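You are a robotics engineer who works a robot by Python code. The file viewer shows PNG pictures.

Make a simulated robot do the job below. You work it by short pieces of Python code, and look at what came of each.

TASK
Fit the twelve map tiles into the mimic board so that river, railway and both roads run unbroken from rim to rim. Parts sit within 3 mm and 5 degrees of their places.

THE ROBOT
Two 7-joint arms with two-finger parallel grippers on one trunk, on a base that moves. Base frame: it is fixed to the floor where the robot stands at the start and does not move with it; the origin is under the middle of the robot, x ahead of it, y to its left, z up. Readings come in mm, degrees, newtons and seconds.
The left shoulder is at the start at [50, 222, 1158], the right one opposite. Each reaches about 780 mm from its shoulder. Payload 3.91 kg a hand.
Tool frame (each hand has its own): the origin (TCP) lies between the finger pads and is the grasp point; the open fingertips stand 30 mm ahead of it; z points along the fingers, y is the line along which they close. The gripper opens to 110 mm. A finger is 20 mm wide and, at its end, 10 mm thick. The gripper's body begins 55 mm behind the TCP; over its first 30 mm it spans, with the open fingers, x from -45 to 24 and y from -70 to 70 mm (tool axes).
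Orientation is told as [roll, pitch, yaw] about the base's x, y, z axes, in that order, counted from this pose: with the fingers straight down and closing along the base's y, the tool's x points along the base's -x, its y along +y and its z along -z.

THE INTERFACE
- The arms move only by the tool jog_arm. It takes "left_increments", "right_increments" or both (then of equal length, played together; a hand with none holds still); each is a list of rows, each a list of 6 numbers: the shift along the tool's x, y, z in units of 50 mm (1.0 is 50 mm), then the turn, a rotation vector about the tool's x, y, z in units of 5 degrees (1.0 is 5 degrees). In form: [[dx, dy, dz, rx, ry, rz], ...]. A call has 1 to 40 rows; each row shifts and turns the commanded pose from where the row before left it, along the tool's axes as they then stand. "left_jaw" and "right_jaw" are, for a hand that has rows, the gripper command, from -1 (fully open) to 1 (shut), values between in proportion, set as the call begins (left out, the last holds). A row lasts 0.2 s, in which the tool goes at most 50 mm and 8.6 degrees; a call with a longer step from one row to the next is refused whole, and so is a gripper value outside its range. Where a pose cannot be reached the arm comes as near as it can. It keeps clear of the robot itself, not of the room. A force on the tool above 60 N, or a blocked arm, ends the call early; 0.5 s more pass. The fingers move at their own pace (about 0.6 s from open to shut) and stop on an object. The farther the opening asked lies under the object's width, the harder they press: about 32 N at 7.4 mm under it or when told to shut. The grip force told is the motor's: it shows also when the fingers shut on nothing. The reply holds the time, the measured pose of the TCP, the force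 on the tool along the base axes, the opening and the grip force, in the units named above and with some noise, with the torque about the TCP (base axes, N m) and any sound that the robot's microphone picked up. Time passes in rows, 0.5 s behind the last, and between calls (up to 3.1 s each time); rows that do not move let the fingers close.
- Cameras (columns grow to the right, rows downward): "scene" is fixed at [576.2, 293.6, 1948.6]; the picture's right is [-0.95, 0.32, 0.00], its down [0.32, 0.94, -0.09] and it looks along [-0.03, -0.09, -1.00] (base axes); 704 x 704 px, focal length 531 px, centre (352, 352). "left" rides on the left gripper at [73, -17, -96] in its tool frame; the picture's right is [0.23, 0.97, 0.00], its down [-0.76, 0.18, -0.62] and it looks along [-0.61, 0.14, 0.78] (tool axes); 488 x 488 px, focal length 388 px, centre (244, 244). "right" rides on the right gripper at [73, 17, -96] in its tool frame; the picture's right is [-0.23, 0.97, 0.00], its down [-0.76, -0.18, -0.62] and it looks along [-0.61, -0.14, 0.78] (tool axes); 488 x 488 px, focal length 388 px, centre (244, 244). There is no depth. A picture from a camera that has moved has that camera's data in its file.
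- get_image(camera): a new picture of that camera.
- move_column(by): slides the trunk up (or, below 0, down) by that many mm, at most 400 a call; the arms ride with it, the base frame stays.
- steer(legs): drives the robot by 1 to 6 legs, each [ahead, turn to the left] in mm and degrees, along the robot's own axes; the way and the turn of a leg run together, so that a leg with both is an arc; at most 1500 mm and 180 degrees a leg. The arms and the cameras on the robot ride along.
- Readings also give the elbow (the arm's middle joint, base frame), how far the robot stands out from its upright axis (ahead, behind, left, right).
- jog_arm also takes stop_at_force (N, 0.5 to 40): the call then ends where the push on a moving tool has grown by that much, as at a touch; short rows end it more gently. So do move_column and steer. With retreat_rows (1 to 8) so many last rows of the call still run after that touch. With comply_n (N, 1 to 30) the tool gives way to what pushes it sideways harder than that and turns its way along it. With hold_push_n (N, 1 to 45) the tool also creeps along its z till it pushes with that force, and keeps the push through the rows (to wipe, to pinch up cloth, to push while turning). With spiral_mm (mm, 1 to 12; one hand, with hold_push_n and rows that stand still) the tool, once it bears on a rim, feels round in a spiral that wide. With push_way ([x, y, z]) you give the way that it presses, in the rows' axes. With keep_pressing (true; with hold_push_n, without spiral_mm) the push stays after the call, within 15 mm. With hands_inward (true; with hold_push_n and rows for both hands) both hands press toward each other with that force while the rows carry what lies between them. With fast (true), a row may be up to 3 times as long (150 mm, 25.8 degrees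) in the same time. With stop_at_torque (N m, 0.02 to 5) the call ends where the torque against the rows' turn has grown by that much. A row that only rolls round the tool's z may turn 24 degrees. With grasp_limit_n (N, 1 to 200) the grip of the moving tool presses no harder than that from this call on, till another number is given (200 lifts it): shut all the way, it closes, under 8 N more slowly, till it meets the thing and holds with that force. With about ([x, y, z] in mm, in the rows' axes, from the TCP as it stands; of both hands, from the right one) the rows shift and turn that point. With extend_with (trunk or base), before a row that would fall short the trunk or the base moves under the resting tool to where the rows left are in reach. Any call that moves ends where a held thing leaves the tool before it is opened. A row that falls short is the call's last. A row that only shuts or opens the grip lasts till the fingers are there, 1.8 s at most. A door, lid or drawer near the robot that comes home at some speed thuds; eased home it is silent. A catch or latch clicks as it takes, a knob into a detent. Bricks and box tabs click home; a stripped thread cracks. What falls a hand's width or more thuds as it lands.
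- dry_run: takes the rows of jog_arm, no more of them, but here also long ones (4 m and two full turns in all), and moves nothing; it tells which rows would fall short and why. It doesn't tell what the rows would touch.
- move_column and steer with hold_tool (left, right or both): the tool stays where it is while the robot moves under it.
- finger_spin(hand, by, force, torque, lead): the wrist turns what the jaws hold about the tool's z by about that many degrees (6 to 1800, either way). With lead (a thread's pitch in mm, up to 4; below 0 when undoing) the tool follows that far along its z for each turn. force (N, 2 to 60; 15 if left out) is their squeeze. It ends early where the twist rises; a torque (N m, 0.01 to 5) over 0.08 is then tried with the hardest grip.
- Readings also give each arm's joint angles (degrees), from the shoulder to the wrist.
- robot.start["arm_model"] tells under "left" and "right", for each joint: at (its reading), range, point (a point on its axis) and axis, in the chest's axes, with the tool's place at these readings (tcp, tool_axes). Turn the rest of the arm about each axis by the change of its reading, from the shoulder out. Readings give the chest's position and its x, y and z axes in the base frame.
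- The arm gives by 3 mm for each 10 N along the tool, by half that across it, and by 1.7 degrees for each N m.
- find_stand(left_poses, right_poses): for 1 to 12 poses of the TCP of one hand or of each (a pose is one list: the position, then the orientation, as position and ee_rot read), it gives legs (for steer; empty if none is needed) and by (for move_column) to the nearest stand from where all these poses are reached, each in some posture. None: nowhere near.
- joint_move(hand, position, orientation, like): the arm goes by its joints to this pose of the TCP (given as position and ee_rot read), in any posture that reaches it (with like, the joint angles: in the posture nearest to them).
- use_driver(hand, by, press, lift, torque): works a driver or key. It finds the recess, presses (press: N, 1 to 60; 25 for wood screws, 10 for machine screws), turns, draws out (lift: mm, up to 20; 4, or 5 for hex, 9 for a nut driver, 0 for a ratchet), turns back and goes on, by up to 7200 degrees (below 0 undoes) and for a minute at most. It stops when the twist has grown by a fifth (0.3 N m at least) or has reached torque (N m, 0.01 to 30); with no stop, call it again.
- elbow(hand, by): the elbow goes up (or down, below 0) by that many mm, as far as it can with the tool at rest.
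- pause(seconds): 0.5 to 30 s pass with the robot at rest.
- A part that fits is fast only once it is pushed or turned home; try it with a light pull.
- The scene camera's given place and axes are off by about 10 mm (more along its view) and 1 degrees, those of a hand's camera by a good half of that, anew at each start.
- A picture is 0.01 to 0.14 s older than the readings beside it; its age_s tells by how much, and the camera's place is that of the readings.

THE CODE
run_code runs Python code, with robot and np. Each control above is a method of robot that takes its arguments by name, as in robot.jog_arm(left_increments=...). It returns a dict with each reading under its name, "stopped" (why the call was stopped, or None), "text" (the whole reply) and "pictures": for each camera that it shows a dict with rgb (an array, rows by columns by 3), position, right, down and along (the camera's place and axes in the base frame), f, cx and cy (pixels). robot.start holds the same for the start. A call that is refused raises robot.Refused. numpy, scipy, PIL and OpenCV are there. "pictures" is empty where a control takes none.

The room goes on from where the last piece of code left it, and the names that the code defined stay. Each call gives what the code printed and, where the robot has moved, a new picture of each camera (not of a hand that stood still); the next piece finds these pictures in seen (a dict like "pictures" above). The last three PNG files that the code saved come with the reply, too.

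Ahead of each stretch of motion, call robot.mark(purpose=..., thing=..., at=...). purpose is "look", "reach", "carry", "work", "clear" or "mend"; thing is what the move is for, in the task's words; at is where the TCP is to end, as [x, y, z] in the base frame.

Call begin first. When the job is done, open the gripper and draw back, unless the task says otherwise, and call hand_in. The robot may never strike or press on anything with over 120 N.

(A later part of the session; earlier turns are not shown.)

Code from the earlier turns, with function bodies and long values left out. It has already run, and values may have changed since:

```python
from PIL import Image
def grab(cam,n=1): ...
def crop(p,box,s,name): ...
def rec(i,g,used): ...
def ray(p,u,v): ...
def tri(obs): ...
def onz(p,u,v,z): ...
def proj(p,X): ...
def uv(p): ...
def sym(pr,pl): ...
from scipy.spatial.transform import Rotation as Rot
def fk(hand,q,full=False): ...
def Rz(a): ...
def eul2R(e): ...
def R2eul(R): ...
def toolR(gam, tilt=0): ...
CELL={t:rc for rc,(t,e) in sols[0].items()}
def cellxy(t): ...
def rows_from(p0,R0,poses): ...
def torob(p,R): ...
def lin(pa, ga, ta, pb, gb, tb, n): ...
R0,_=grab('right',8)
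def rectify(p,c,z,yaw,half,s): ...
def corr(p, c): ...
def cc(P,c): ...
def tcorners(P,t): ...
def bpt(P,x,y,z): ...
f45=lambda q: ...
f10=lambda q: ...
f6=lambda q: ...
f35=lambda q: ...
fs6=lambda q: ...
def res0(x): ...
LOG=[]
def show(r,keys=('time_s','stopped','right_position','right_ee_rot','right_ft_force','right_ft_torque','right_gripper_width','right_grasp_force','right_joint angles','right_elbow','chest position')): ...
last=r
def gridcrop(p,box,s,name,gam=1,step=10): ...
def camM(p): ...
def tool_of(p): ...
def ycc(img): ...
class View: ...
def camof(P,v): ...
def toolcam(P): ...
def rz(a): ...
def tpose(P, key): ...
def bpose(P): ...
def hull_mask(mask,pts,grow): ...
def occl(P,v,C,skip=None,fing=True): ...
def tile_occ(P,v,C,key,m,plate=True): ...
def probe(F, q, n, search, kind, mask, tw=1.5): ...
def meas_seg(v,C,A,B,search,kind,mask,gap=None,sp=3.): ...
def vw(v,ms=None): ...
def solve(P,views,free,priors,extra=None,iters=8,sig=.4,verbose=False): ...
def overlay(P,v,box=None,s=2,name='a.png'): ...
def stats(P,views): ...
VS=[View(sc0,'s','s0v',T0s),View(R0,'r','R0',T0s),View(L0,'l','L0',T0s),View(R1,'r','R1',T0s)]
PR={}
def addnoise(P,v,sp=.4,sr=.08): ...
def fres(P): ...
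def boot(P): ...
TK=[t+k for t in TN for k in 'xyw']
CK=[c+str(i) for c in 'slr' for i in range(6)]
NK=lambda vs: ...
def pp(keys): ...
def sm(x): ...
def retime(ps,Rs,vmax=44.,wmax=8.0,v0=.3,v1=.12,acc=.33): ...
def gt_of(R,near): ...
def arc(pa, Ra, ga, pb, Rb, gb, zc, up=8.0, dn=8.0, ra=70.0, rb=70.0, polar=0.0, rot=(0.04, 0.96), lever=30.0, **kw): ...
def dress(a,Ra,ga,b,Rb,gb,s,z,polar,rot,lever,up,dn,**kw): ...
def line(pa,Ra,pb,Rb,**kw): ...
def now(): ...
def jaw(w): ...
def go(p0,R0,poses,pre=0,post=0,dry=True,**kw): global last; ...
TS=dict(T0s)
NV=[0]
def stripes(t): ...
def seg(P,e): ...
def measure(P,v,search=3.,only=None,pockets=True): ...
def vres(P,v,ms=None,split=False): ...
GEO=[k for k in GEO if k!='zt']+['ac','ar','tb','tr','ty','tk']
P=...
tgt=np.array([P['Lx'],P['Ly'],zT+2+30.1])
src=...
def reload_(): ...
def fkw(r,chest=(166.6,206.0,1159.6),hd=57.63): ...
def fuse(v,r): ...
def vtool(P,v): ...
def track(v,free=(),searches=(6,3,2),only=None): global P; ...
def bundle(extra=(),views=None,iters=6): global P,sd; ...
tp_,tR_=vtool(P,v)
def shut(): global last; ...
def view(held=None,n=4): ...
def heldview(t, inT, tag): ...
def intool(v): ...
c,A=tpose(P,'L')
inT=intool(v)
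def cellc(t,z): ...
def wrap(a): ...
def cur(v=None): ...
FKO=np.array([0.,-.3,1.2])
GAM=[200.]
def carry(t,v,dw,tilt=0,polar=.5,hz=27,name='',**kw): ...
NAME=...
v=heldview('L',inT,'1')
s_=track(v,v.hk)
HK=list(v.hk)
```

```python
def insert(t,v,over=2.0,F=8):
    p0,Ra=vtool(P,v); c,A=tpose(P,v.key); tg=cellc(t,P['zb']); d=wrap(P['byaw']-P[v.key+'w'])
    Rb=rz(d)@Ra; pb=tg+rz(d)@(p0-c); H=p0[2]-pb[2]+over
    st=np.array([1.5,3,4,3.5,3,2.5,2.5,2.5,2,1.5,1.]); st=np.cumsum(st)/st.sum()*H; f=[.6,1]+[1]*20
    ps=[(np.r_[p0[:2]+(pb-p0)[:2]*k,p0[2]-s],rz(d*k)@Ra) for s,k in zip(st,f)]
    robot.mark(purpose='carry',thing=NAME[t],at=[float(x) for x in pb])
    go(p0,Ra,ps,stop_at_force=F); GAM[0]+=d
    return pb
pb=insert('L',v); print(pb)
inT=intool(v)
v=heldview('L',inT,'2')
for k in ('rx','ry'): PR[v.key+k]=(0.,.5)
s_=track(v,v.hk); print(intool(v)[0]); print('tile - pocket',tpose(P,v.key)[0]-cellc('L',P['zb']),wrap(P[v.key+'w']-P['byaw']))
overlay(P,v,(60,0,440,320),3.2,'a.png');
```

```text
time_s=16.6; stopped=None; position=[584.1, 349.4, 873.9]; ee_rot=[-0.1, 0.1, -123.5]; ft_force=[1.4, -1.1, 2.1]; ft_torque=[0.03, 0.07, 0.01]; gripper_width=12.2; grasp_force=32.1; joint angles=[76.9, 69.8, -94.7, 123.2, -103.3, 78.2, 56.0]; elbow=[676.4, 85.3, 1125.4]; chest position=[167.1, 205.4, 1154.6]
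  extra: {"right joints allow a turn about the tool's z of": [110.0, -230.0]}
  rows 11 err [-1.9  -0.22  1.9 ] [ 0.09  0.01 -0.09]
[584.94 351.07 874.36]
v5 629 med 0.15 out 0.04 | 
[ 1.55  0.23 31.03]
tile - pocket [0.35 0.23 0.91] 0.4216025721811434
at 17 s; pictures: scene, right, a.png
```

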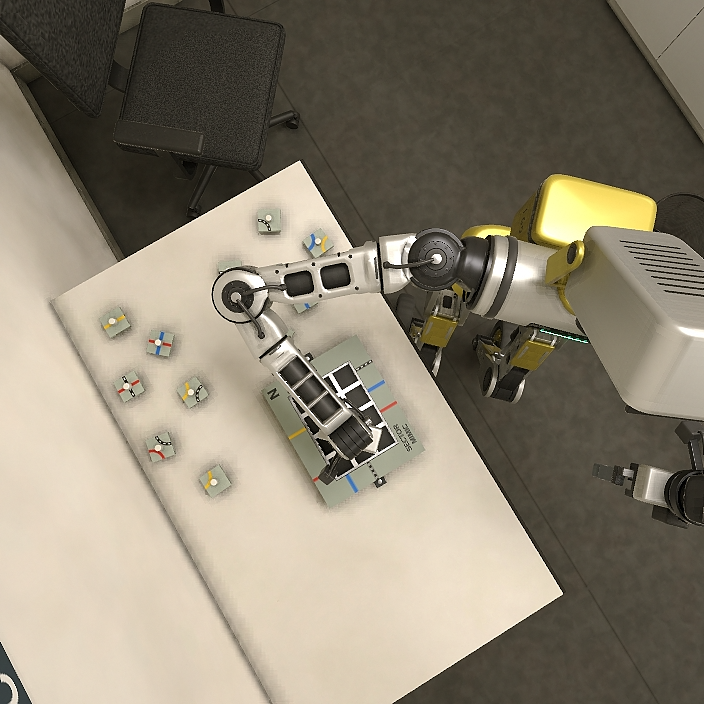

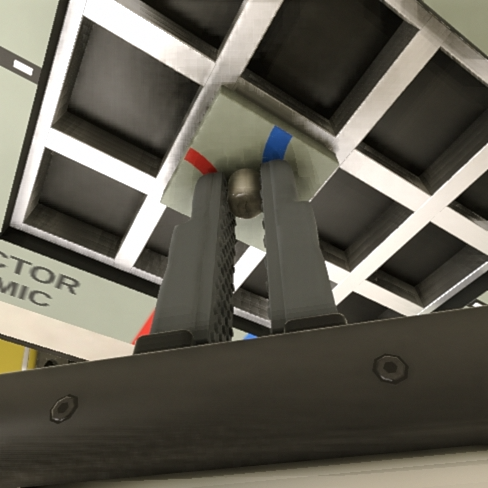

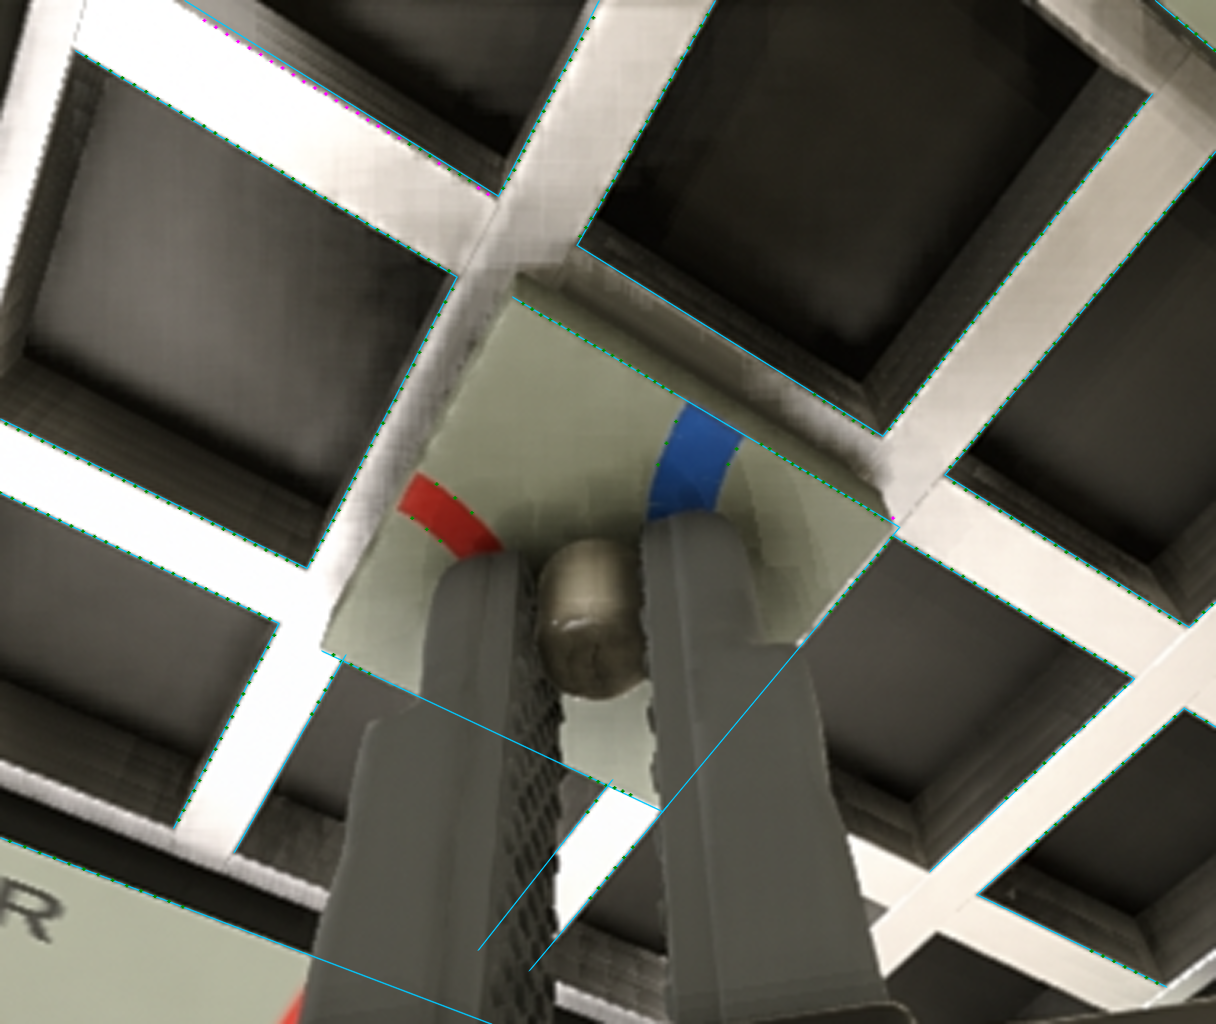

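```python
VS.append(v); HK+=v.hk; z0=vtool(P,v)[0]; v5=v
p0,Ra=vtool(P,v)
robot.mark(purpose='work',thing=NAME['L']+' (press home)',at=[float(x) for x in p0-[0,0,1]])
go(p0,Ra,[(p0-[0,0,k],Ra) for k in (1.5,3)],post=0,stop_at_force=12)
v=heldview('L',inT,'3'); s_=track(v,v.hk); print('moved',vtool(P,v)[0]-z0, intool(v)[0], tpose(P,v.key)[0]-cellc('L',P['zb']))
print(last['text'])
```

```text
time_s=17.3; stopped=None; position=[584.1, 349.4, 873.7]; ee_rot=[-0.1, 0.1, -123.5]; ft_force=[1.1, -2.9, 11.2]; ft_torque=[-0.09, 0.07, 0.0]; gripper_width=12.2; grasp_force=31.0; joint angles=[76.8, 69.7, -94.6, 123.1, -103.3, 78.2, 56.0]; elbow=[672.1, 84.7, 1123.4]; chest position=[166.7, 205.1, 1154.7]
  extra: {"right joints allow a turn about the tool's z of": [110.0, -230.0]}
  rows 2 err [-1.51  0.04  3.16] [ 0.05 -0.04  0.01]
v6 627 med 0.14 out 0.04 | 
moved [ 0.04  0.05 -0.2 ] [ 1.29 -0.06 31.88] [-0.01  0.25 -0.14]
time_s: 17.3
left_position: [183.6, 545.6, 1142.0]
left_ee_rot: [-0.1, -0.1, 57.7]
left_ft_force: [-0.3, 0.1, 0.0]
left_ft_torque: [0.01, -0.02, 0.01]
left_gripper_width: 110.1
left_grasp_force: 0.0
left_joint angles: [106.4, 48.0, -68.0, 124.2, -60.1, 110.5, -96.0]
left_elbow: [-64.1, 650.4, 1220.8]
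right_position: [584.1, 349.4, 873.7]
right_ee_rot: [-0.1, 0.1, -123.5]
right_ft_force: [1.1, -2.9, 11.2]
right_ft_torque: [-0.09, 0.07, 0.0]
right_gripper_width: 12.2
right_grasp_force: 31.0
right_joint angles: [76.8, 69.7, -94.6, 123.1, -103.3, 78.2, 56.0]
right_elbow: [672.1, 84.7, 1123.4]
right joints allow a turn about the tool's z of: [110.0, -230.0]
trunk travel left (down, up): [-400.0, 82.0]
robot x, y, heading: [166.0, 204.5, 57.9]
stands out: [446.0, 293.0, 498.0, 557.0]
chest position: [166.7, 205.1, 1154.7]
chest axes: [[0.5359, 0.8443, 0.0006], [-0.8443, 0.5359, -0.0002], [-0.0005, -0.0004, 1.0]]
at 17 s; pictures: scene
```

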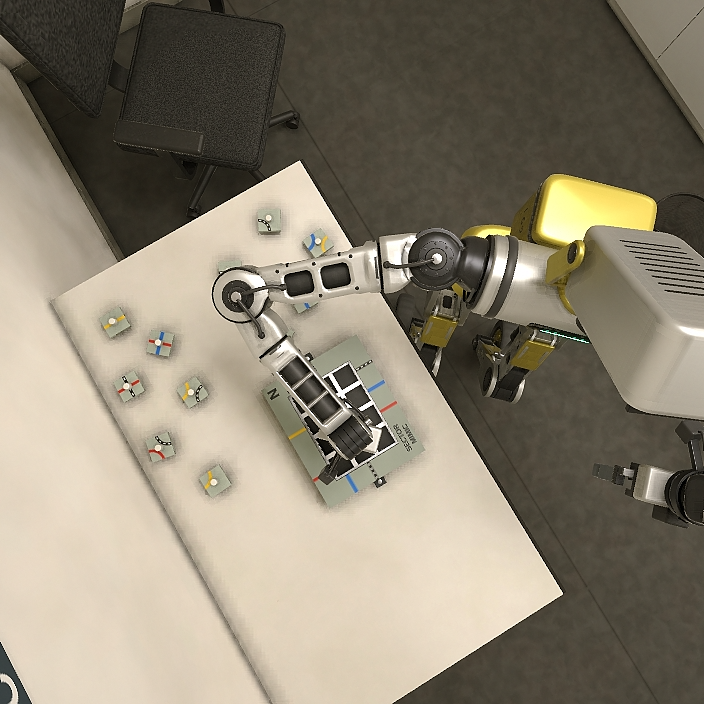

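```python
src4=r'''
def mv(poses,post=0,dry=True,**kw):
    # rows run on from the pose last commanded
    global last,CMD
    rows=rows_from(*CMD,poses)+[[0.]*6]*post
    if dry:
        d=robot.dry_run(right_increments=rows)
        if 'every row is in reach' not in d['text']: raise RuntimeError(d['text'])
    last=robot.jog_arm(right_increments=rows,**kw); LOG.append({k:v for k,v in last.items() if k!='pictures'})
    CMD=(np.array(poses[-1][0]),poses[-1][1]); p,R=cur(); r=last
    print(f"t={r['time_s']} rows={len(rows)} stop={r['stopped']} pos={p} F={r['right_ft_force']} w={r['right_gripper_width']} q={r['right_joint angles']} chestz={r['chest position'][2]} err={p-CMD[0]} {Rot.from_matrix(R@CMD[1].T).as_rotvec(degrees=True)}",[ (k,r[k]) for k in r if 'sound' in k or 'heard' in k])
    return last
def cur():
    p1,R1_=now(); p2=np.array(last['right_position']); R2=eul2R(last['right_ee_rot'])
    return (p1+p2)/2,Rot.from_matrix([R1_,R2]).mean().as_matrix()
def release(t,up):
    robot.mark(purpose='clear',thing=NAME[t],at=[float(x) for x in CMD[0]+[0,0,up]])
    mv([(CMD[0]+[0,0,up],CMD[1])],right_jaw=jaw(36),dry=False)
    key=t+'P'; TS[t]=key; c=cellc(t,P['zb'])
    for k,x,s_ in zip('xyzw',[*c,P['byaw']],[2,2,2,3]): P[key+k]=float(x); PR[key+k]=(float(x),s_)
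def grasp_pose(t,g,tilt=0,gap=2.5):
    R=toolR(g,tilt); top=np.array([P[t+'x'],P[t+'y'],P['zt']+P['h1']])
    if tilt==0: return top+[0,0,gap+30],R
    # the pad's low corner stands gap over the face and 5.5 mm short of the knob's axis
    low=top+[0,0,gap]-rz(g)[:,0]*5.5
    return low-R@np.array([-10,0,30.]),R
def reach(t,g,tilt=0,polar=.6,gap=2.5,hover=0,**kw):
    pb,Rb=grasp_pose(t,g,tilt,gap); pb=pb+[0,0,hover]
    ps=arc(*CMD,GAM[0],pb,Rb,g,P['zb']+40,up=14,dn=max(14-hover,2),ra=45,rb=55,polar=polar,**kw)
    robot.mark(purpose='reach',thing=NAME[t],at=[float(x) for x in pb])
    mv(ps); GAM[0]=g
    return look_tile(t)
def look_tile(t):
    v=view(); track(v,[t+'x',t+'y',t+'w'],only=[t]); p,R=vtool(P,v); c,A=tpose(P,t); v.inT=(R.T@(c-p),R.T@A)
    print('tile in tool',v.inT[0],'yaw',round(P[t+'w'],2)); return v
'''
exec(src4)
VS.append(v); HK+=v.hk
CMD=(np.array([584.3,349.9,870.3]),toolR(56.5)); GAM[0]=56.5
bundle(HK); pp(GEO[:12])
def hold_prior():
    for k in TK: PR[k]=(P[k],1.5 if k[1]!='w' else 2.)
hold_prior()
release('L',3.5)
v=reach('B',40,polar=1.)
overlay(P,v,(100,40,400,320),3.5,'a.png');
```

```text
v1 186 med 0.14 out 0.00 | v2 107 med 0.17 out 0.07 | v4 641 med 0.11 out 0.01 | v5 629 med 0.12 out 0.02 | v6 627 med 0.11 out 0.02 | 
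h1=24.04±0.43, h2=36.75±0.43, a=24.38±0.05, bx=590.32±0.22, by=327.31±0.23, byaw=12.73±0.06, pit=49.86±0.07, zg=832.58±0.41, zb=841.59±0.40, ox=115.24±0.16, oy=140.27±0.17, rm=0.25±0.04
t=18.1 rows=1 stop=None pos=[584.27 351.23 873.23] F=[0.1, -0.2, 0.3] w=36.1 q=[76.8, 69.7, -94.6, 123.2, -103.4, 78.3, 55.9] chestz=1154.5 err=[-0.03  1.33 -0.57] [0.03 0.   0.35] []
t=22.2 rows=16 stop=None pos=[527.16 -53.7  852.51] F=[0.7, 0.5, 0.4] w=36.1 q=[-0.2, 126.9, -108.5, 135.1, -66.7, -16.3, -18.1] chestz=1157.4 err=[ 2.72 -0.39 -2.03] [0.07 0.1  0.15] []
v7 70 med 0.23 out 0.04 | 
tile in tool [-1.99 -1.03 31.84] yaw -161.6
at 22 s; pictures: scene, right, a.png
```

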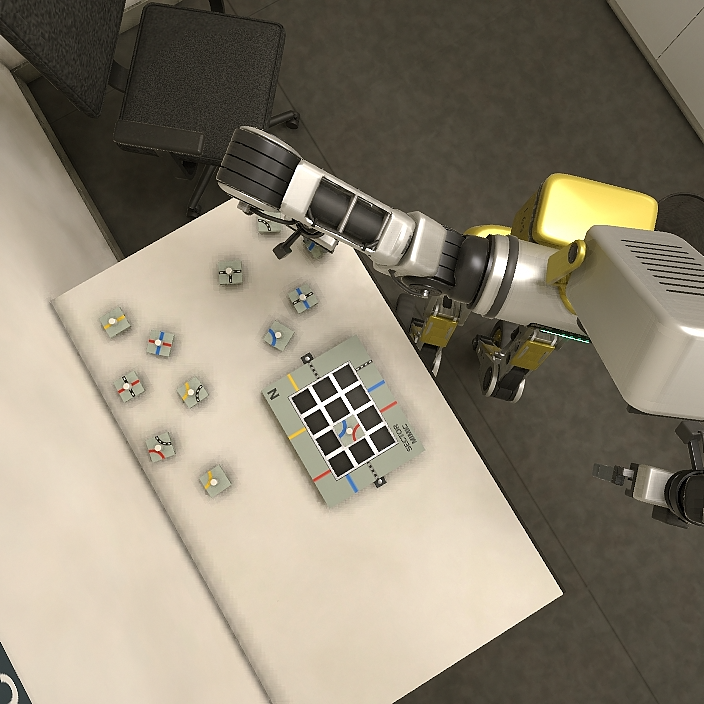

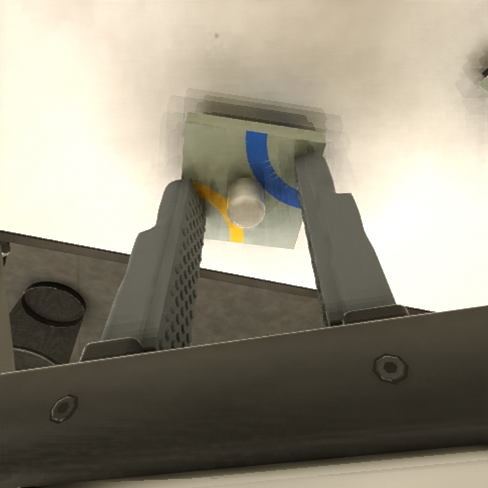

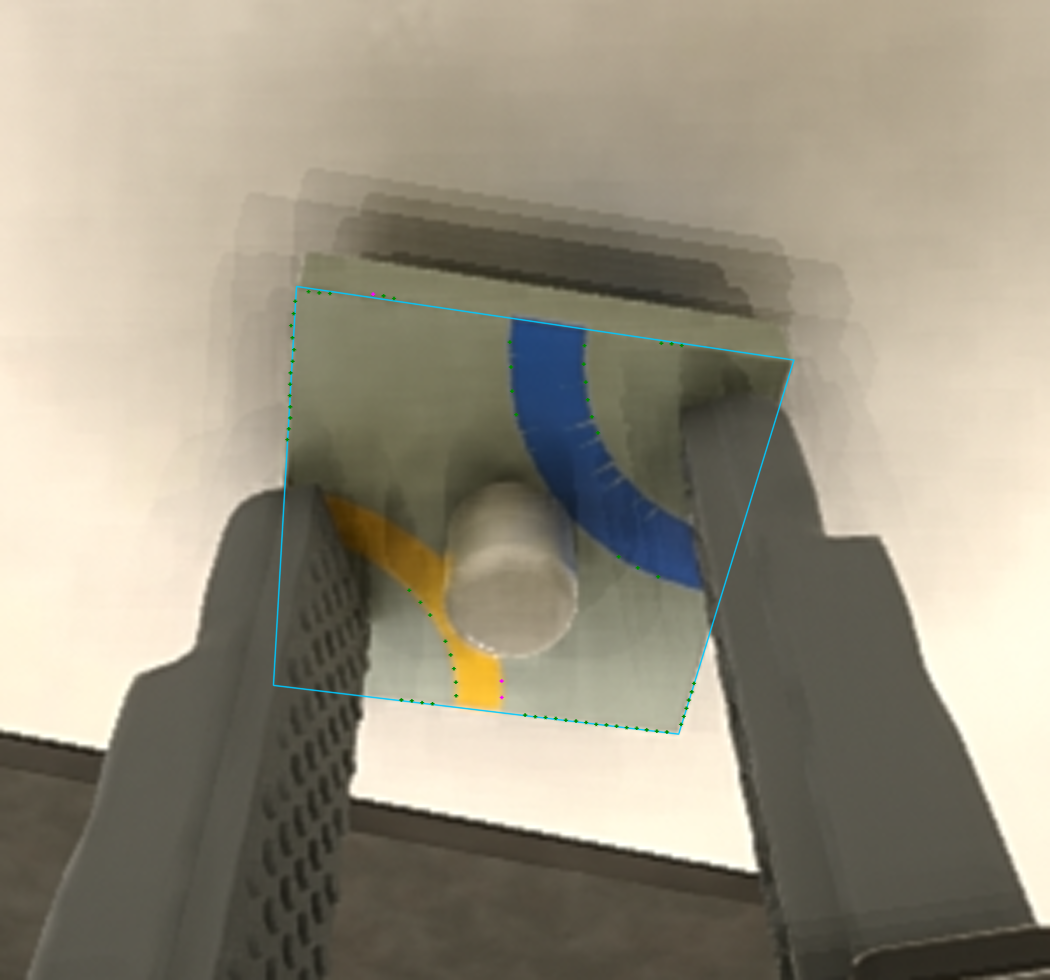

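```python
src5=r'''
def rebase(k=.7):
    global CMD
    p,R=cur(); CMD=(CMD[0]+k*(p-CMD[0]),Rot.from_rotvec(.5*Rot.from_matrix(R@CMD[1].T).as_rotvec()).as_matrix()@CMD[1])
def held_fit(t,inT,sx=.5,sw=3.,stilt=.3,searches=(5,3,2),board=True):
    global P
    v=heldview(t,inT,str(NV[0]+1)); v.board=board
    for k in v.hk: PR[k]=(P[k],20.)
    up=np.array([0,0,1.])
    def ex(P):
        p,R=vtool(P,v); c,A=tpose(P,v.key); d=R.T@(c-p)-inT[0]; rv=Rot.from_matrix(R.T@A@inT[1].T).as_rotvec(degrees=True); rv=inT[1].T@rv
        return np.r_[d/[sx,.2,.3],rv/[stilt,stilt,sw]]
    v.ex=ex
    for s_ in searches:
        measure(P,v,s_,[t,'b']); P,sd_=solve(P,[v],NK([v])+v.hk,PR,[ex],iters=6)
    v.inT=intool(v); v.sd=sd_; nt=sum(len(q) for k,e,q in v.meas if k==v.key); nb=sum(len(q) for k,e,q in v.meas if k=='b')
    stats(P,[v]); print(f"  held {t}: n={nt},{nb} inT={v.inT[0]} dyaw={Rot.from_matrix(inT[1].T@v.inT[1]).as_rotvec(degrees=True)} sd_w={sd_[v.key+'w']:.2f} off pocket={rz(-P['byaw'])@(tpose(P,v.key)[0]-cellc(t,P['zb']))} yaw {wrap(P[v.key+'w']-P['byaw']):.2f} noise={np.array([P[k]-PR[k][0] for k in NK([v])])}")
    return v
def grip(t,v0):
    global last
    robot.mark(purpose='reach',thing=NAME[t],at=[float(x) for x in CMD[0]])
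    mv([CMD],right_jaw=1.0,dry=False)
    assert 10.5<last['right_gripper_width']<14 and last['right_grasp_force']>20
    return held_fit(t,(v0.inT[0]*[1,0,1],v0.inT[1]),board=False)
def carry(t,v,dw,tilt=0,polar=.5,hz=26,**kw):
    p0,Ra=vtool(P,v); c,A=tpose(P,v.key); d=P['byaw']-P[v.key+'w']; d=dw+wrap(d-dw)
    ga,_=gt_of(Ra,GAM[0]); gb=ga+d; Rb=toolR(gb,tilt); off=rz(d)@(p0-c)
    pb=cellc(t,P['zb']+hz)+off
    ps=arc(*CMD,GAM[0],pb,Rb,gb,P['zb']+52,up=8,dn=4,polar=polar,**kw)
    robot.mark(purpose='carry',thing=NAME[t],at=[float(x) for x in pb-[0,0,hz]])
    mv(ps,post=1); GAM[0]=gb
    return held_fit(t,v.inT,sx=.3,sw=.7)
'''
exec(src5)
rebase(); vg=v
vh=grip('B',vg)
o1=overlay(P,vh,(130,70,370,270),3,None)
v=carry('B',vh,175,polar=1.)
Image.fromarray(o1).save('b.png'); overlay(P,v,(0,0,488,380),2.5,'a.png');
```

```text
t=22.7 rows=1 stop=None pos=[527.14 -53.79 852.99] F=[0.4, 0.5, 1.4] w=12.2 q=[-0.2, 127.0, -108.5, 135.1, -66.8, -16.2, -18.1] chestz=1157.3 err=[ 0.79 -0.2  -0.13] [0.01 0.06 0.07] []
v8 57 med 0.22 out 0.04 | 
  held B: n=57,0 inT=[-1.91 -0.07 31.92] dyaw=[-0.3   0.23 -0.03] sd_w=0.19 off pocket=[-147.38 -333.66  -20.52] yaw -174.36 noise=[ 0. -0.  0. -0.  0.  0.]
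t=29.2 rows=28 stop=None pos=[592.88 302.41 899.42] F=[0.3, 0.7, 0.2] w=12.2 q=[-35.2, 131.9, 2.6, 130.1, -83.8, 39.4, -105.2] chestz=1157.7 err=[-1.26  0.4  -0.09] [0.15 0.31 0.08] []
v9 687 med 0.16 out 0.00 | 
  held B: n=81,606 inT=[-1.38 -0.05 31.56] dyaw=[ 0.08 -0.33 -0.29] sd_w=0.16 off pocket=[-2.17  1.11 26.2 ] yaw -0.21 noise=[-0.43  0.43 -0.06 -0.11 -0.02  0.  ]
at 29 s; pictures: scene, right, b.png, a.png
```

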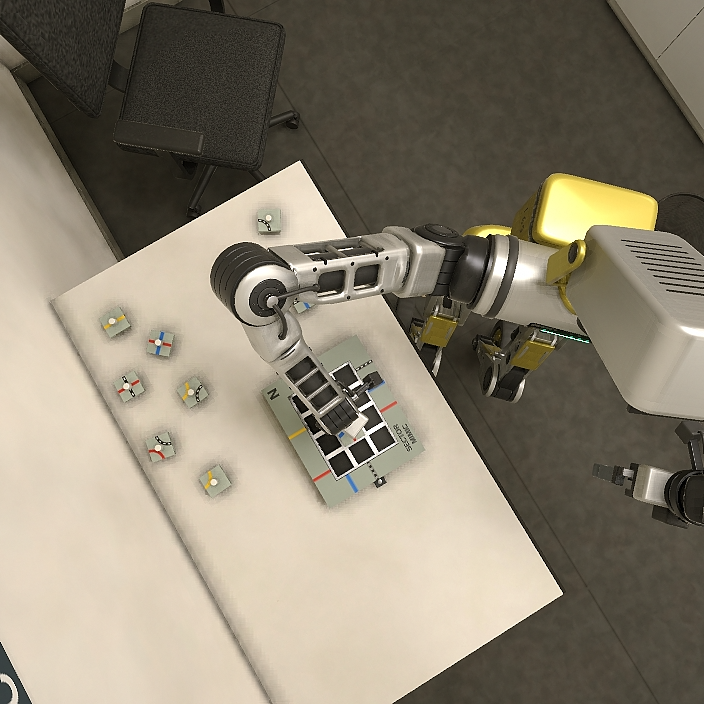

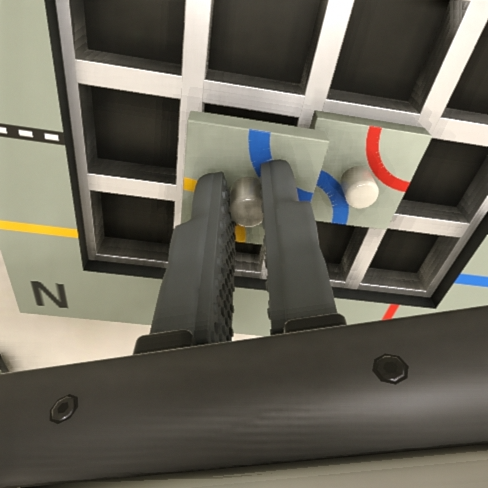

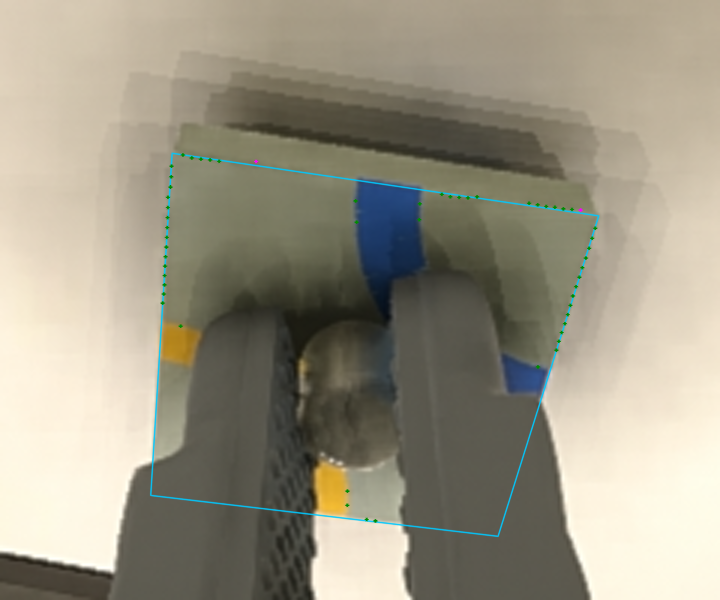

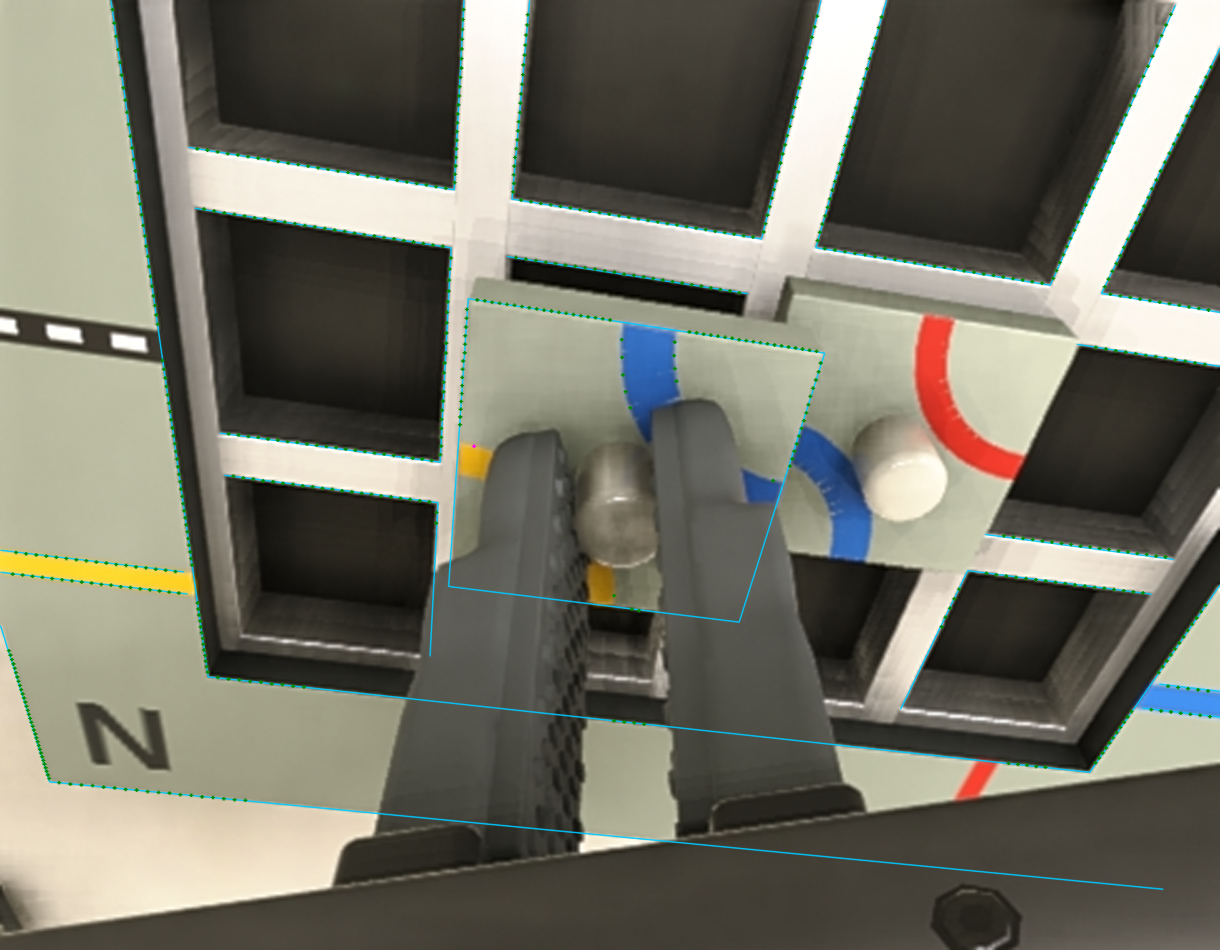

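```python
src6=r'''
def fix_of(t,v):
    p0,Ra=vtool(P,v); c,A=tpose(P,v.key); tg=cellc(t,P['zb']); d=wrap(P['byaw']-P[v.key+'w'])
    return tg+rz(d)@(p0-c)-p0,d
def lower(t,v,h=14.):
    dp,d=fix_of(t,v); p0,Ra=CMD; dz=dp[2]+h
    ps=[(p0+np.r_[dp[:2]*k,dz*s],rz(d*k)@Ra) for k,s in [(.45,.25),(.85,.6),(1,.88),(1,1)]]
    robot.mark(purpose='carry',thing=NAME[t],at=[float(x) for x in p0+dp])
    mv(ps); GAM[0]+=d
    return held_fit(t,v.inT,sx=.2,sw=.4,searches=(4,2))
def seat(t,v,over=2.5,F=8):
    dp,d=fix_of(t,v); p0,Ra=CMD; H=-dp[2]+over
    st=np.array([1.,2,2.5,3,3,2.5,1.5,1.] if H<20 else [1.5,3,4,3.5,3,2.5,2.5,3,2.5,2,1.]); st=np.cumsum(st)/st.sum()*H; f=[.75,1]+[1]*20
    ps=[(p0+np.r_[dp[:2]*k,-s],rz(d*k)@Ra) for s,k in zip(st,f)]
    robot.mark(purpose='carry',thing=NAME[t],at=[float(x) for x in p0+dp])
    mv(ps,stop_at_force=F); GAM[0]+=d
    return held_fit(t,v.inT,sx=.2,sw=.7,searches=(4,2))
def keep(v):
    global HK
    VS.append(v); HK+=v.hk
    for k in ('rx','ry'): PR[v.key+k]=(0.,.4)
    v.meas=[m for m in v.meas if m[0]=='b']
'''
exec(src6); keep(v); HK=[k for k in HK if k[0]=='L']
v=lower('B',v)
overlay(P,v,(60,20,440,320),3,'a.png');
```

```text
t=30.4 rows=4 stop=None pos=[596.58 302.17 888.04] F=[0.4, 0.1, -0.3] w=12.2 q=[-38.1, 132.3, 2.8, 129.2, -86.6, 37.9, -103.6] chestz=1157.7 err=[0.08 0.77 0.74] [-0.1  -0.15  0.34] []
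v10 618 med 0.14 out 0.01 | 
  held B: n=79,539 inT=[-1.21 -0.04 31.26] dyaw=[ 0.02 -0.    0.02] sd_w=0.18 off pocket=[ 0.49 -0.52 14.51] yaw -0.03 noise=[-1.16 -0.24 -0.69  0.13  0.19 -0.31]
at 30 s; pictures: scene, right, a.png
```

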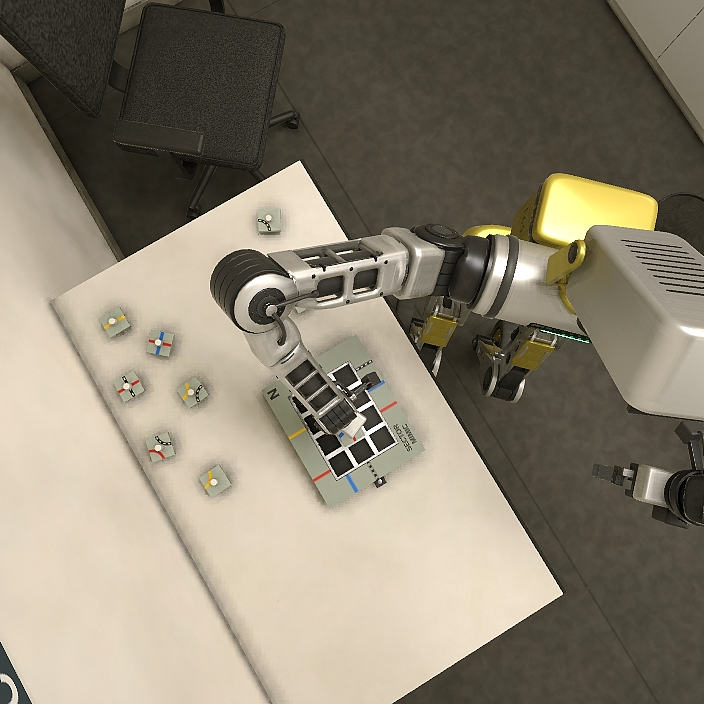

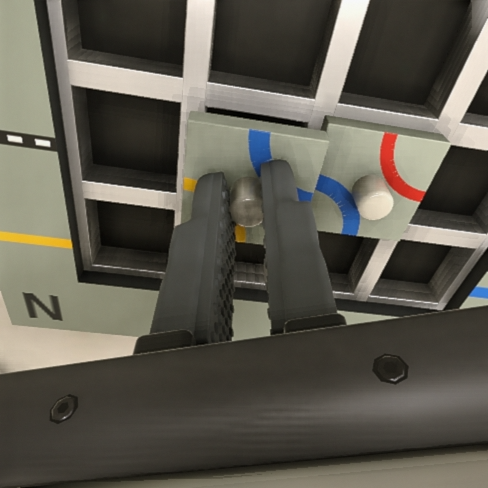

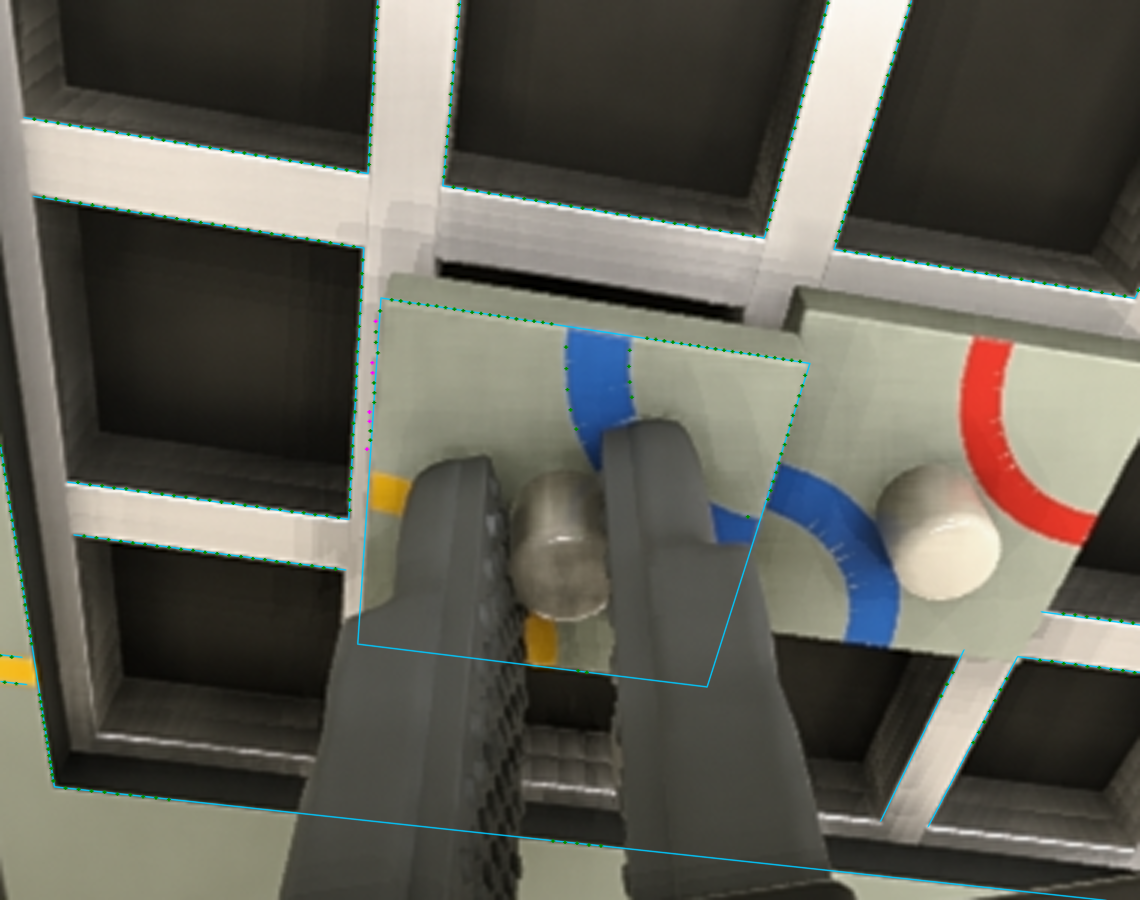

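```python
keep(v); HK=[k for k in HK if k[0]=='L']
v=seat('B',v)
overlay(P,v,(60,20,440,320),3,'a.png');
```

```text
t=32.6 rows=8 stop=stopped in row 8 (right hand): the force on the tool changed by as much as was asked; the commanded pose now lies on the row's line, as far along as the tool got pos=[595.51 302.7  874.02] F=[-0.4, -0.2, 0.3] w=12.2 q=[-41.8, 132.6, 3.7, 128.2, -89.4, 36.2, -101.1] chestz=1157.6 err=[-0.39  0.9   3.73] [-0.06 -0.06  0.08] []
v11 593 med 0.11 out 0.01 | 
  held B: n=81,512 inT=[-1.11 -0.08 31.09] dyaw=[-0.15  0.02 -0.18] sd_w=0.16 off pocket=[-0.15  0.11  1.  ] yaw -0.16 noise=[-0.83 -0.17 -0.34  0.03  0.05 -0.03]
at 33 s; pictures: scene, right, a.png
```

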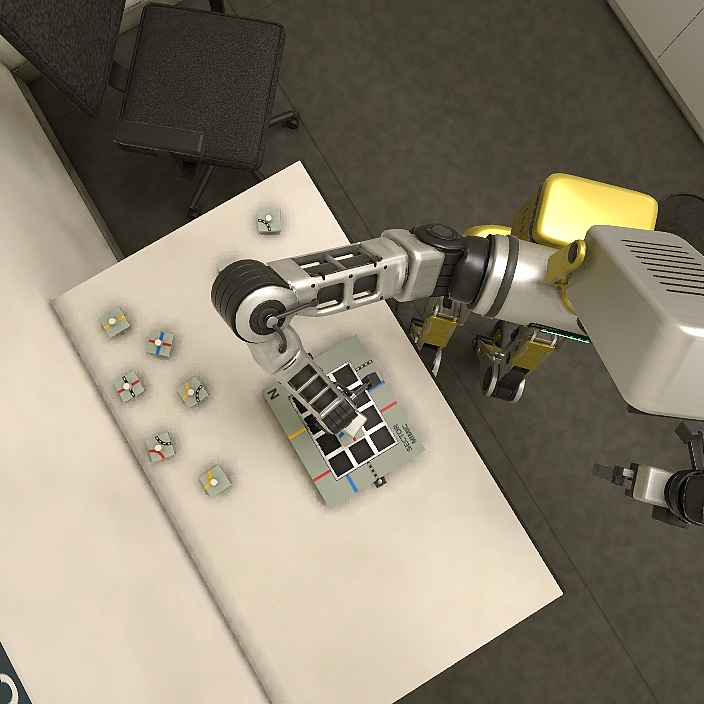

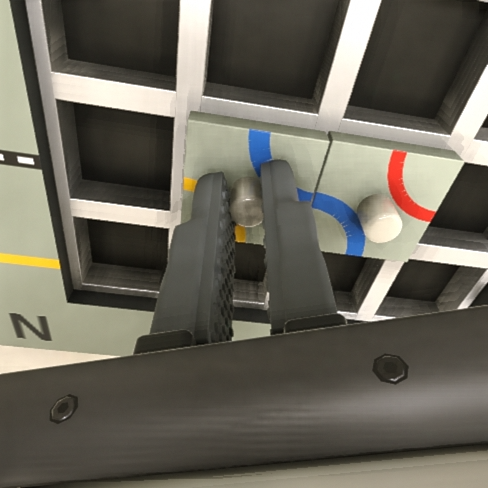

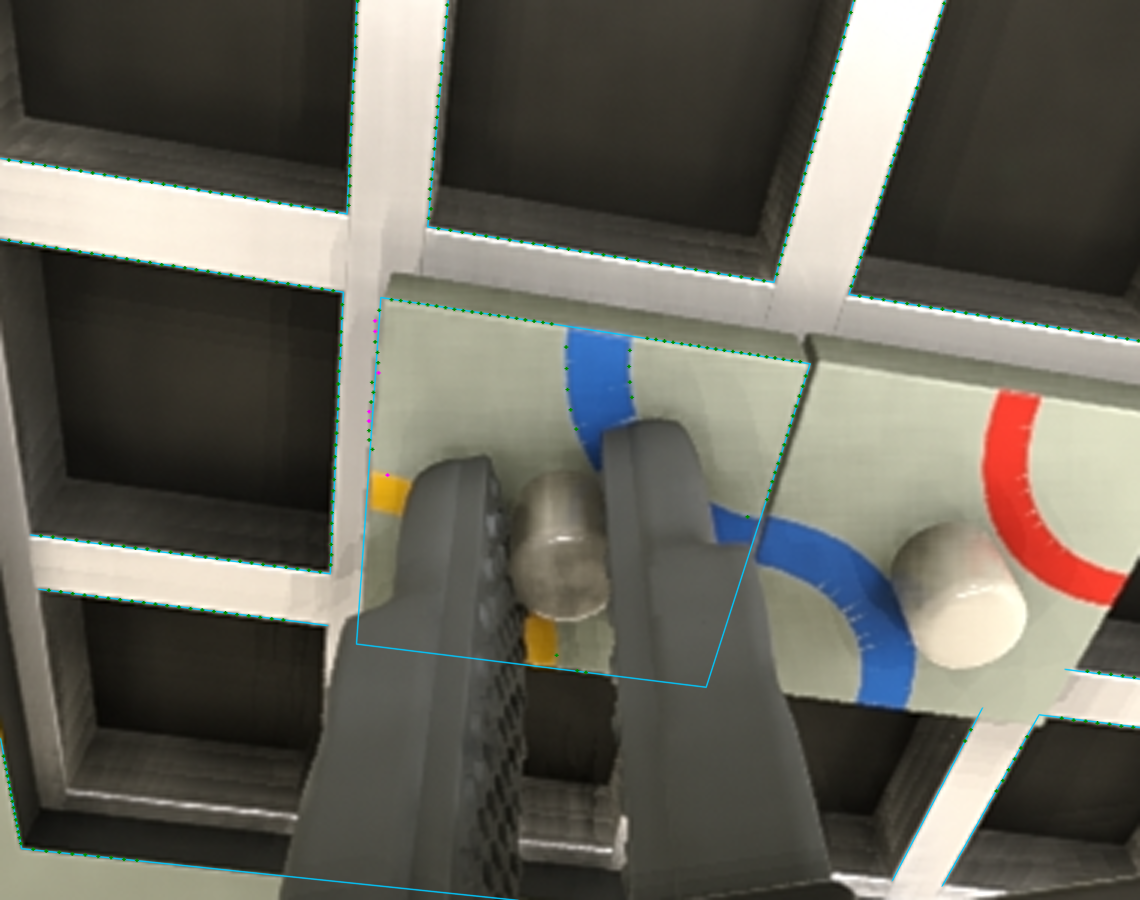

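```python
src5=src5.replace("def held_fit(t,inT,sx=.5,sw=3.,stilt=.3,","def held_fit(t,inT,sx=.5,sw=3.,stilt=.25,sz=.12,").replace("d/[sx,.2,.3]","d/[sx,.2,sz]").replace("    return held_fit(t,(v0.inT[0]*[1,0,1],v0.inT[1]),board=False)","    v=held_fit(t,(v0.inT[0]*[1,0,1],v0.inT[1]),board=False); INT[0]=v.inT; return v").replace("return held_fit(t,v.inT,sx=.3,sw=.7)","return held_fit(t,INT[0],sx=.3,sw=.7)")
src6=src6.replace("held_fit(t,v.inT,","held_fit(t,INT[0],").replace("    mv(ps,stop_at_force=F); GAM[0]+=d\n","    global CMD\n    mv(ps,stop_at_force=F); GAM[0]+=d\n    if last['stopped']: CMD=(np.r_[CMD[0][:2],cur()[0][2]-max(last['right_ft_force'][2],0)*.3],CMD[1])\n").replace("    dp,d=fix_of(t,v); p0,Ra=CMD; H=","    global CMD\n    dp,d=fix_of(t,v); p0,Ra=CMD; H=").replace("    global CMD\n    mv(ps,stop_at","    mv(ps,stop_at").replace("VS.append(v); HK+=v.hk","VS.append(v)")
INT=[None]; exec(src5); exec(src6)
def plan_ok(t,g,dw,tilt=0,polar=.6,polar2=.5,start=None):
    pb,Rb=grasp_pose(t,g,tilt); a=arc(*CMD,GAM[0],pb,Rb,g,P['zb']+40,up=14,dn=14,ra=45,rb=55,polar=polar)
    d=dw+wrap(P['byaw']-P[t+'w']-dw); c=np.array([P[t+'x'],P[t+'y'],P['zt']+P['h1']]); pc_=cellc(t,P['zb'])+rz(d)@(pb-c)
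    b=arc(pb,Rb,g,pc_,toolR(g+d,tilt),g+d,P['zb']+52,up=8,dn=30,polar=polar2)
    ps=a+b
    if len(ps)>40: ps=a[::-2][::-1]+b[::-2][::-1]
    return len(a),len(b),robot.dry_run(right_increments=rows_from(*CMD,ps))['text']
def unload(): return float(np.clip(last['right_ft_force'][2]*.3,0,4)) if last['right_ft_force'][2]>1.5 else 0.
CMD=(np.r_[CMD[0][:2],cur()[0][2]],CMD[1]); keep(v)
print(plan_ok('A',140,-62,polar=.8,polar2=.7))
release('B',unload()); rebase(.5)
vg=reach('A',140,polar=.8)
overlay(P,vg,(100,40,400,320),3,'a.png');
```

```text
(16, 19, 'every row is in reach')
t=33.2 rows=1 stop=None pos=[595.51 302.7  874.02] F=[-0.6, -0.1, 0.0] w=36.2 q=[-41.9, 132.6, 3.7, 128.2, -89.5, 36.2, -101.1] chestz=1157.7 err=[-0.39  0.9   0.  ] [-0.06 -0.06  0.08] []
t=36.9 rows=16 stop=None pos=[ 609.8  -135.05  854.24] F=[-0.6, 0.5, 0.7] w=36.2 q=[41.5, 136.3, -120.8, 110.1, -51.9, 22.8, -146.0] chestz=1160.1 err=[-0.28 -0.09 -0.3 ] [ 0.06 -0.04  0.39] []
v12 68 med 0.20 out 0.21 | 
tile in tool [-1.12  1.25 32.64] yaw 74.6
at 37 s; pictures: scene, right, a.png
```

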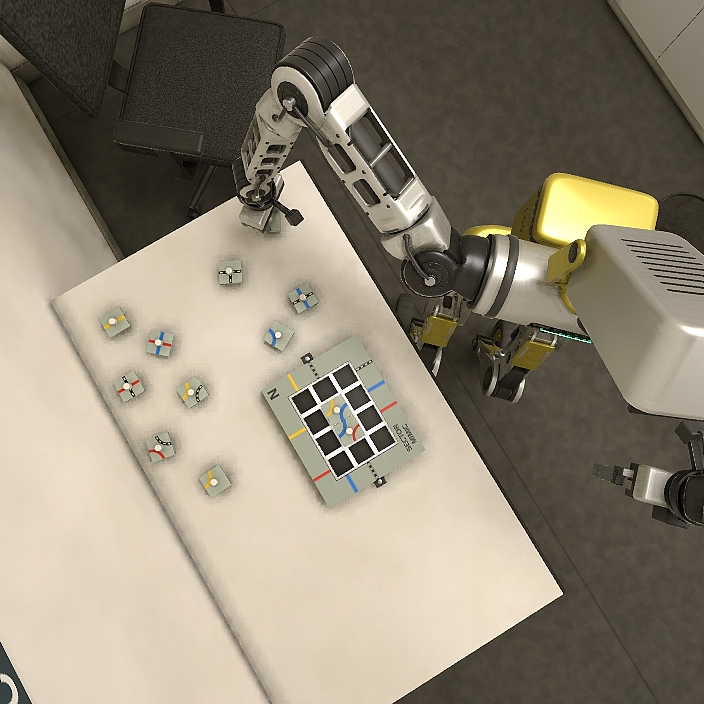

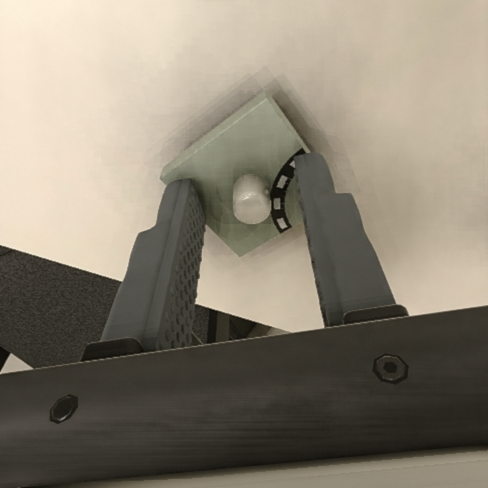

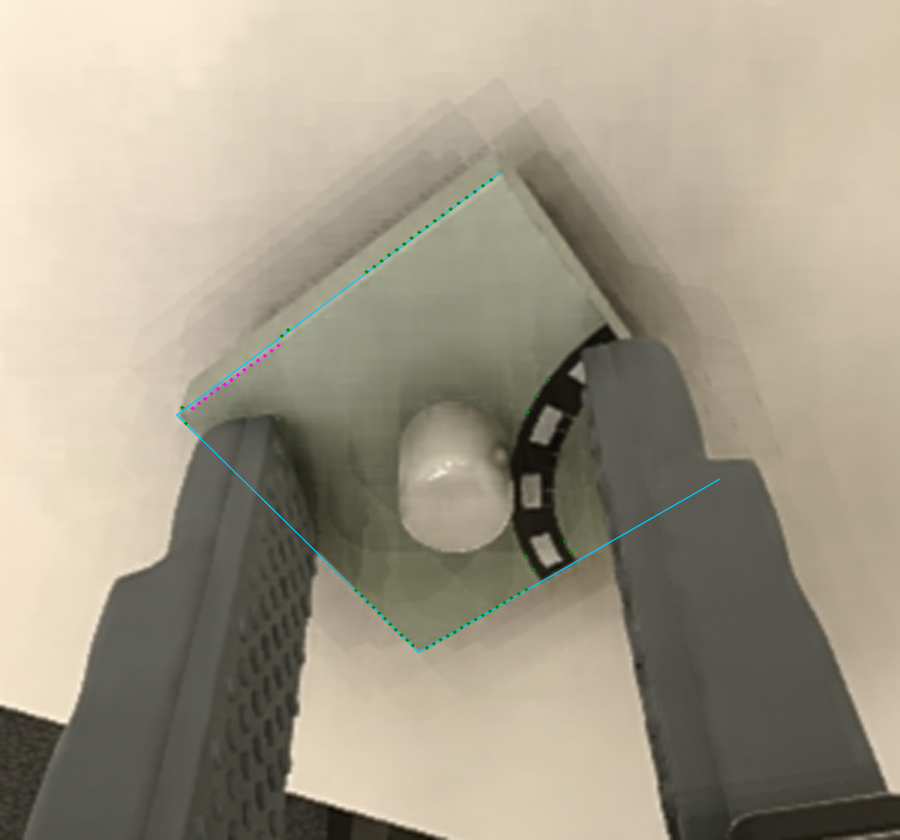

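```python
src=src.replace("            elif kind=='w':","            elif kind=='gn': ok=ins[0]>90 and -9<ins[1]<22 and -60<ins[2]<-16 and g[i,j,0]<0\n            elif kind=='w':").replace("q=meas_seg(v,C,R@A+c,R@B+c,search,'g',m,gap=.11)","mid=R@((A+B)/2); q=meas_seg(v,C,R@A+c,R@B+c,search,'gn' if v.cam=='r' and (C['position']-c-mid)@mid>8*P['a'] else 'g',m,gap=.11 if PAT[t][i-3]!='.' else None)")
reload_()
track(vg,['Ax','Ay','Aw'],searches=(2,2),only=['A']); p_,R_=vtool(P,vg); c,A=tpose(P,'A'); vg.inT=(R_.T@(c-p_),R_.T@A); print(vg.inT[0],P['Aw'],[ (e,len(q)) for k,e,q in vg.meas])
VS.append(vg); rebase()
vh=grip('A',vg)
o1=overlay(P,vh,(130,70,370,270),3,'b.png')
v=carry('A',vh,-62,polar=.7); keep(v)
v=lower('A',v)
overlay(P,v,(0,0,488,380),2.5,'a.png');
```

```text
v12 54 med 0.13 out 0.00 | 
[-0.93  1.31 32.43] 74.44971478570277 [(('t', 1), 17), (('t', 2), 12), (('t', 3), 18), (('A', 'k', 0, 1, -1), 2), (('A', 'k', 0, 1, 1), 5)]
t=37.4 rows=1 stop=None pos=[ 609.91 -135.06  854.3 ] F=[-0.5, 0.1, -0.4] w=12.1 q=[41.5, 136.3, -120.8, 110.1, -51.9, 22.7, -146.0] chestz=1160.1 err=[ 0.03 -0.04 -0.03] [ 0.03 -0.03  0.19] []
v13 47 med 0.13 out 0.00 | 
  held A: n=47,0 inT=[-1.02 -0.18 32.39] dyaw=[ 0.06 -0.02  0.34] sd_w=0.21 off pocket=[ -32.39 -531.    -19.68] yaw 62.06 noise=[ 0.  0. -0.  0. -0. -0.]
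t=41.4 rows=19 stop=None pos=[526.29 390.4  899.02] F=[0.0, 1.0, 0.2] w=12.1 q=[-51.8, 146.0, 26.7, 124.6, -80.3, 41.9, 47.7] chestz=1159.6 err=[ 0.74  0.14 -0.95] [ 0.13  0.28 -0.06] []
v14 325 med 0.26 out 0.00 | 
  held A: n=24,301 inT=[-1.06 -0.13 32.39] dyaw=[-0.    0.    0.39] sd_w=0.26 off pocket=[ 1.18  0.3  26.13] yaw 0.33 noise=[ 0.51  0.33  1.08  0.08 -0.01  0.  ]
t=42.6 rows=4 stop=None pos=[525.71 389.81 887.81] F=[-0.1, 0.2, 0.4] w=12.1 q=[-57.2, 141.5, 31.9, 124.3, -86.0, 46.9, 50.7] chestz=1158.3 err=[ 1.23  0.11 -0.03] [ 0.08  0.26 -0.18] []
v15 310 med 0.21 out 0.01 | 
  held A: n=47,263 inT=[-1.14 -0.26 32.33] dyaw=[-0.06  0.09  0.32] sd_w=0.19 off pocket=[ 0.18 -0.19 14.4 ] yaw -0.25 noise=[ 0.36  0.3   0.51  0.07 -0.01 -0.06]
at 43 s; pictures: scene, right, b.png, a.png
```

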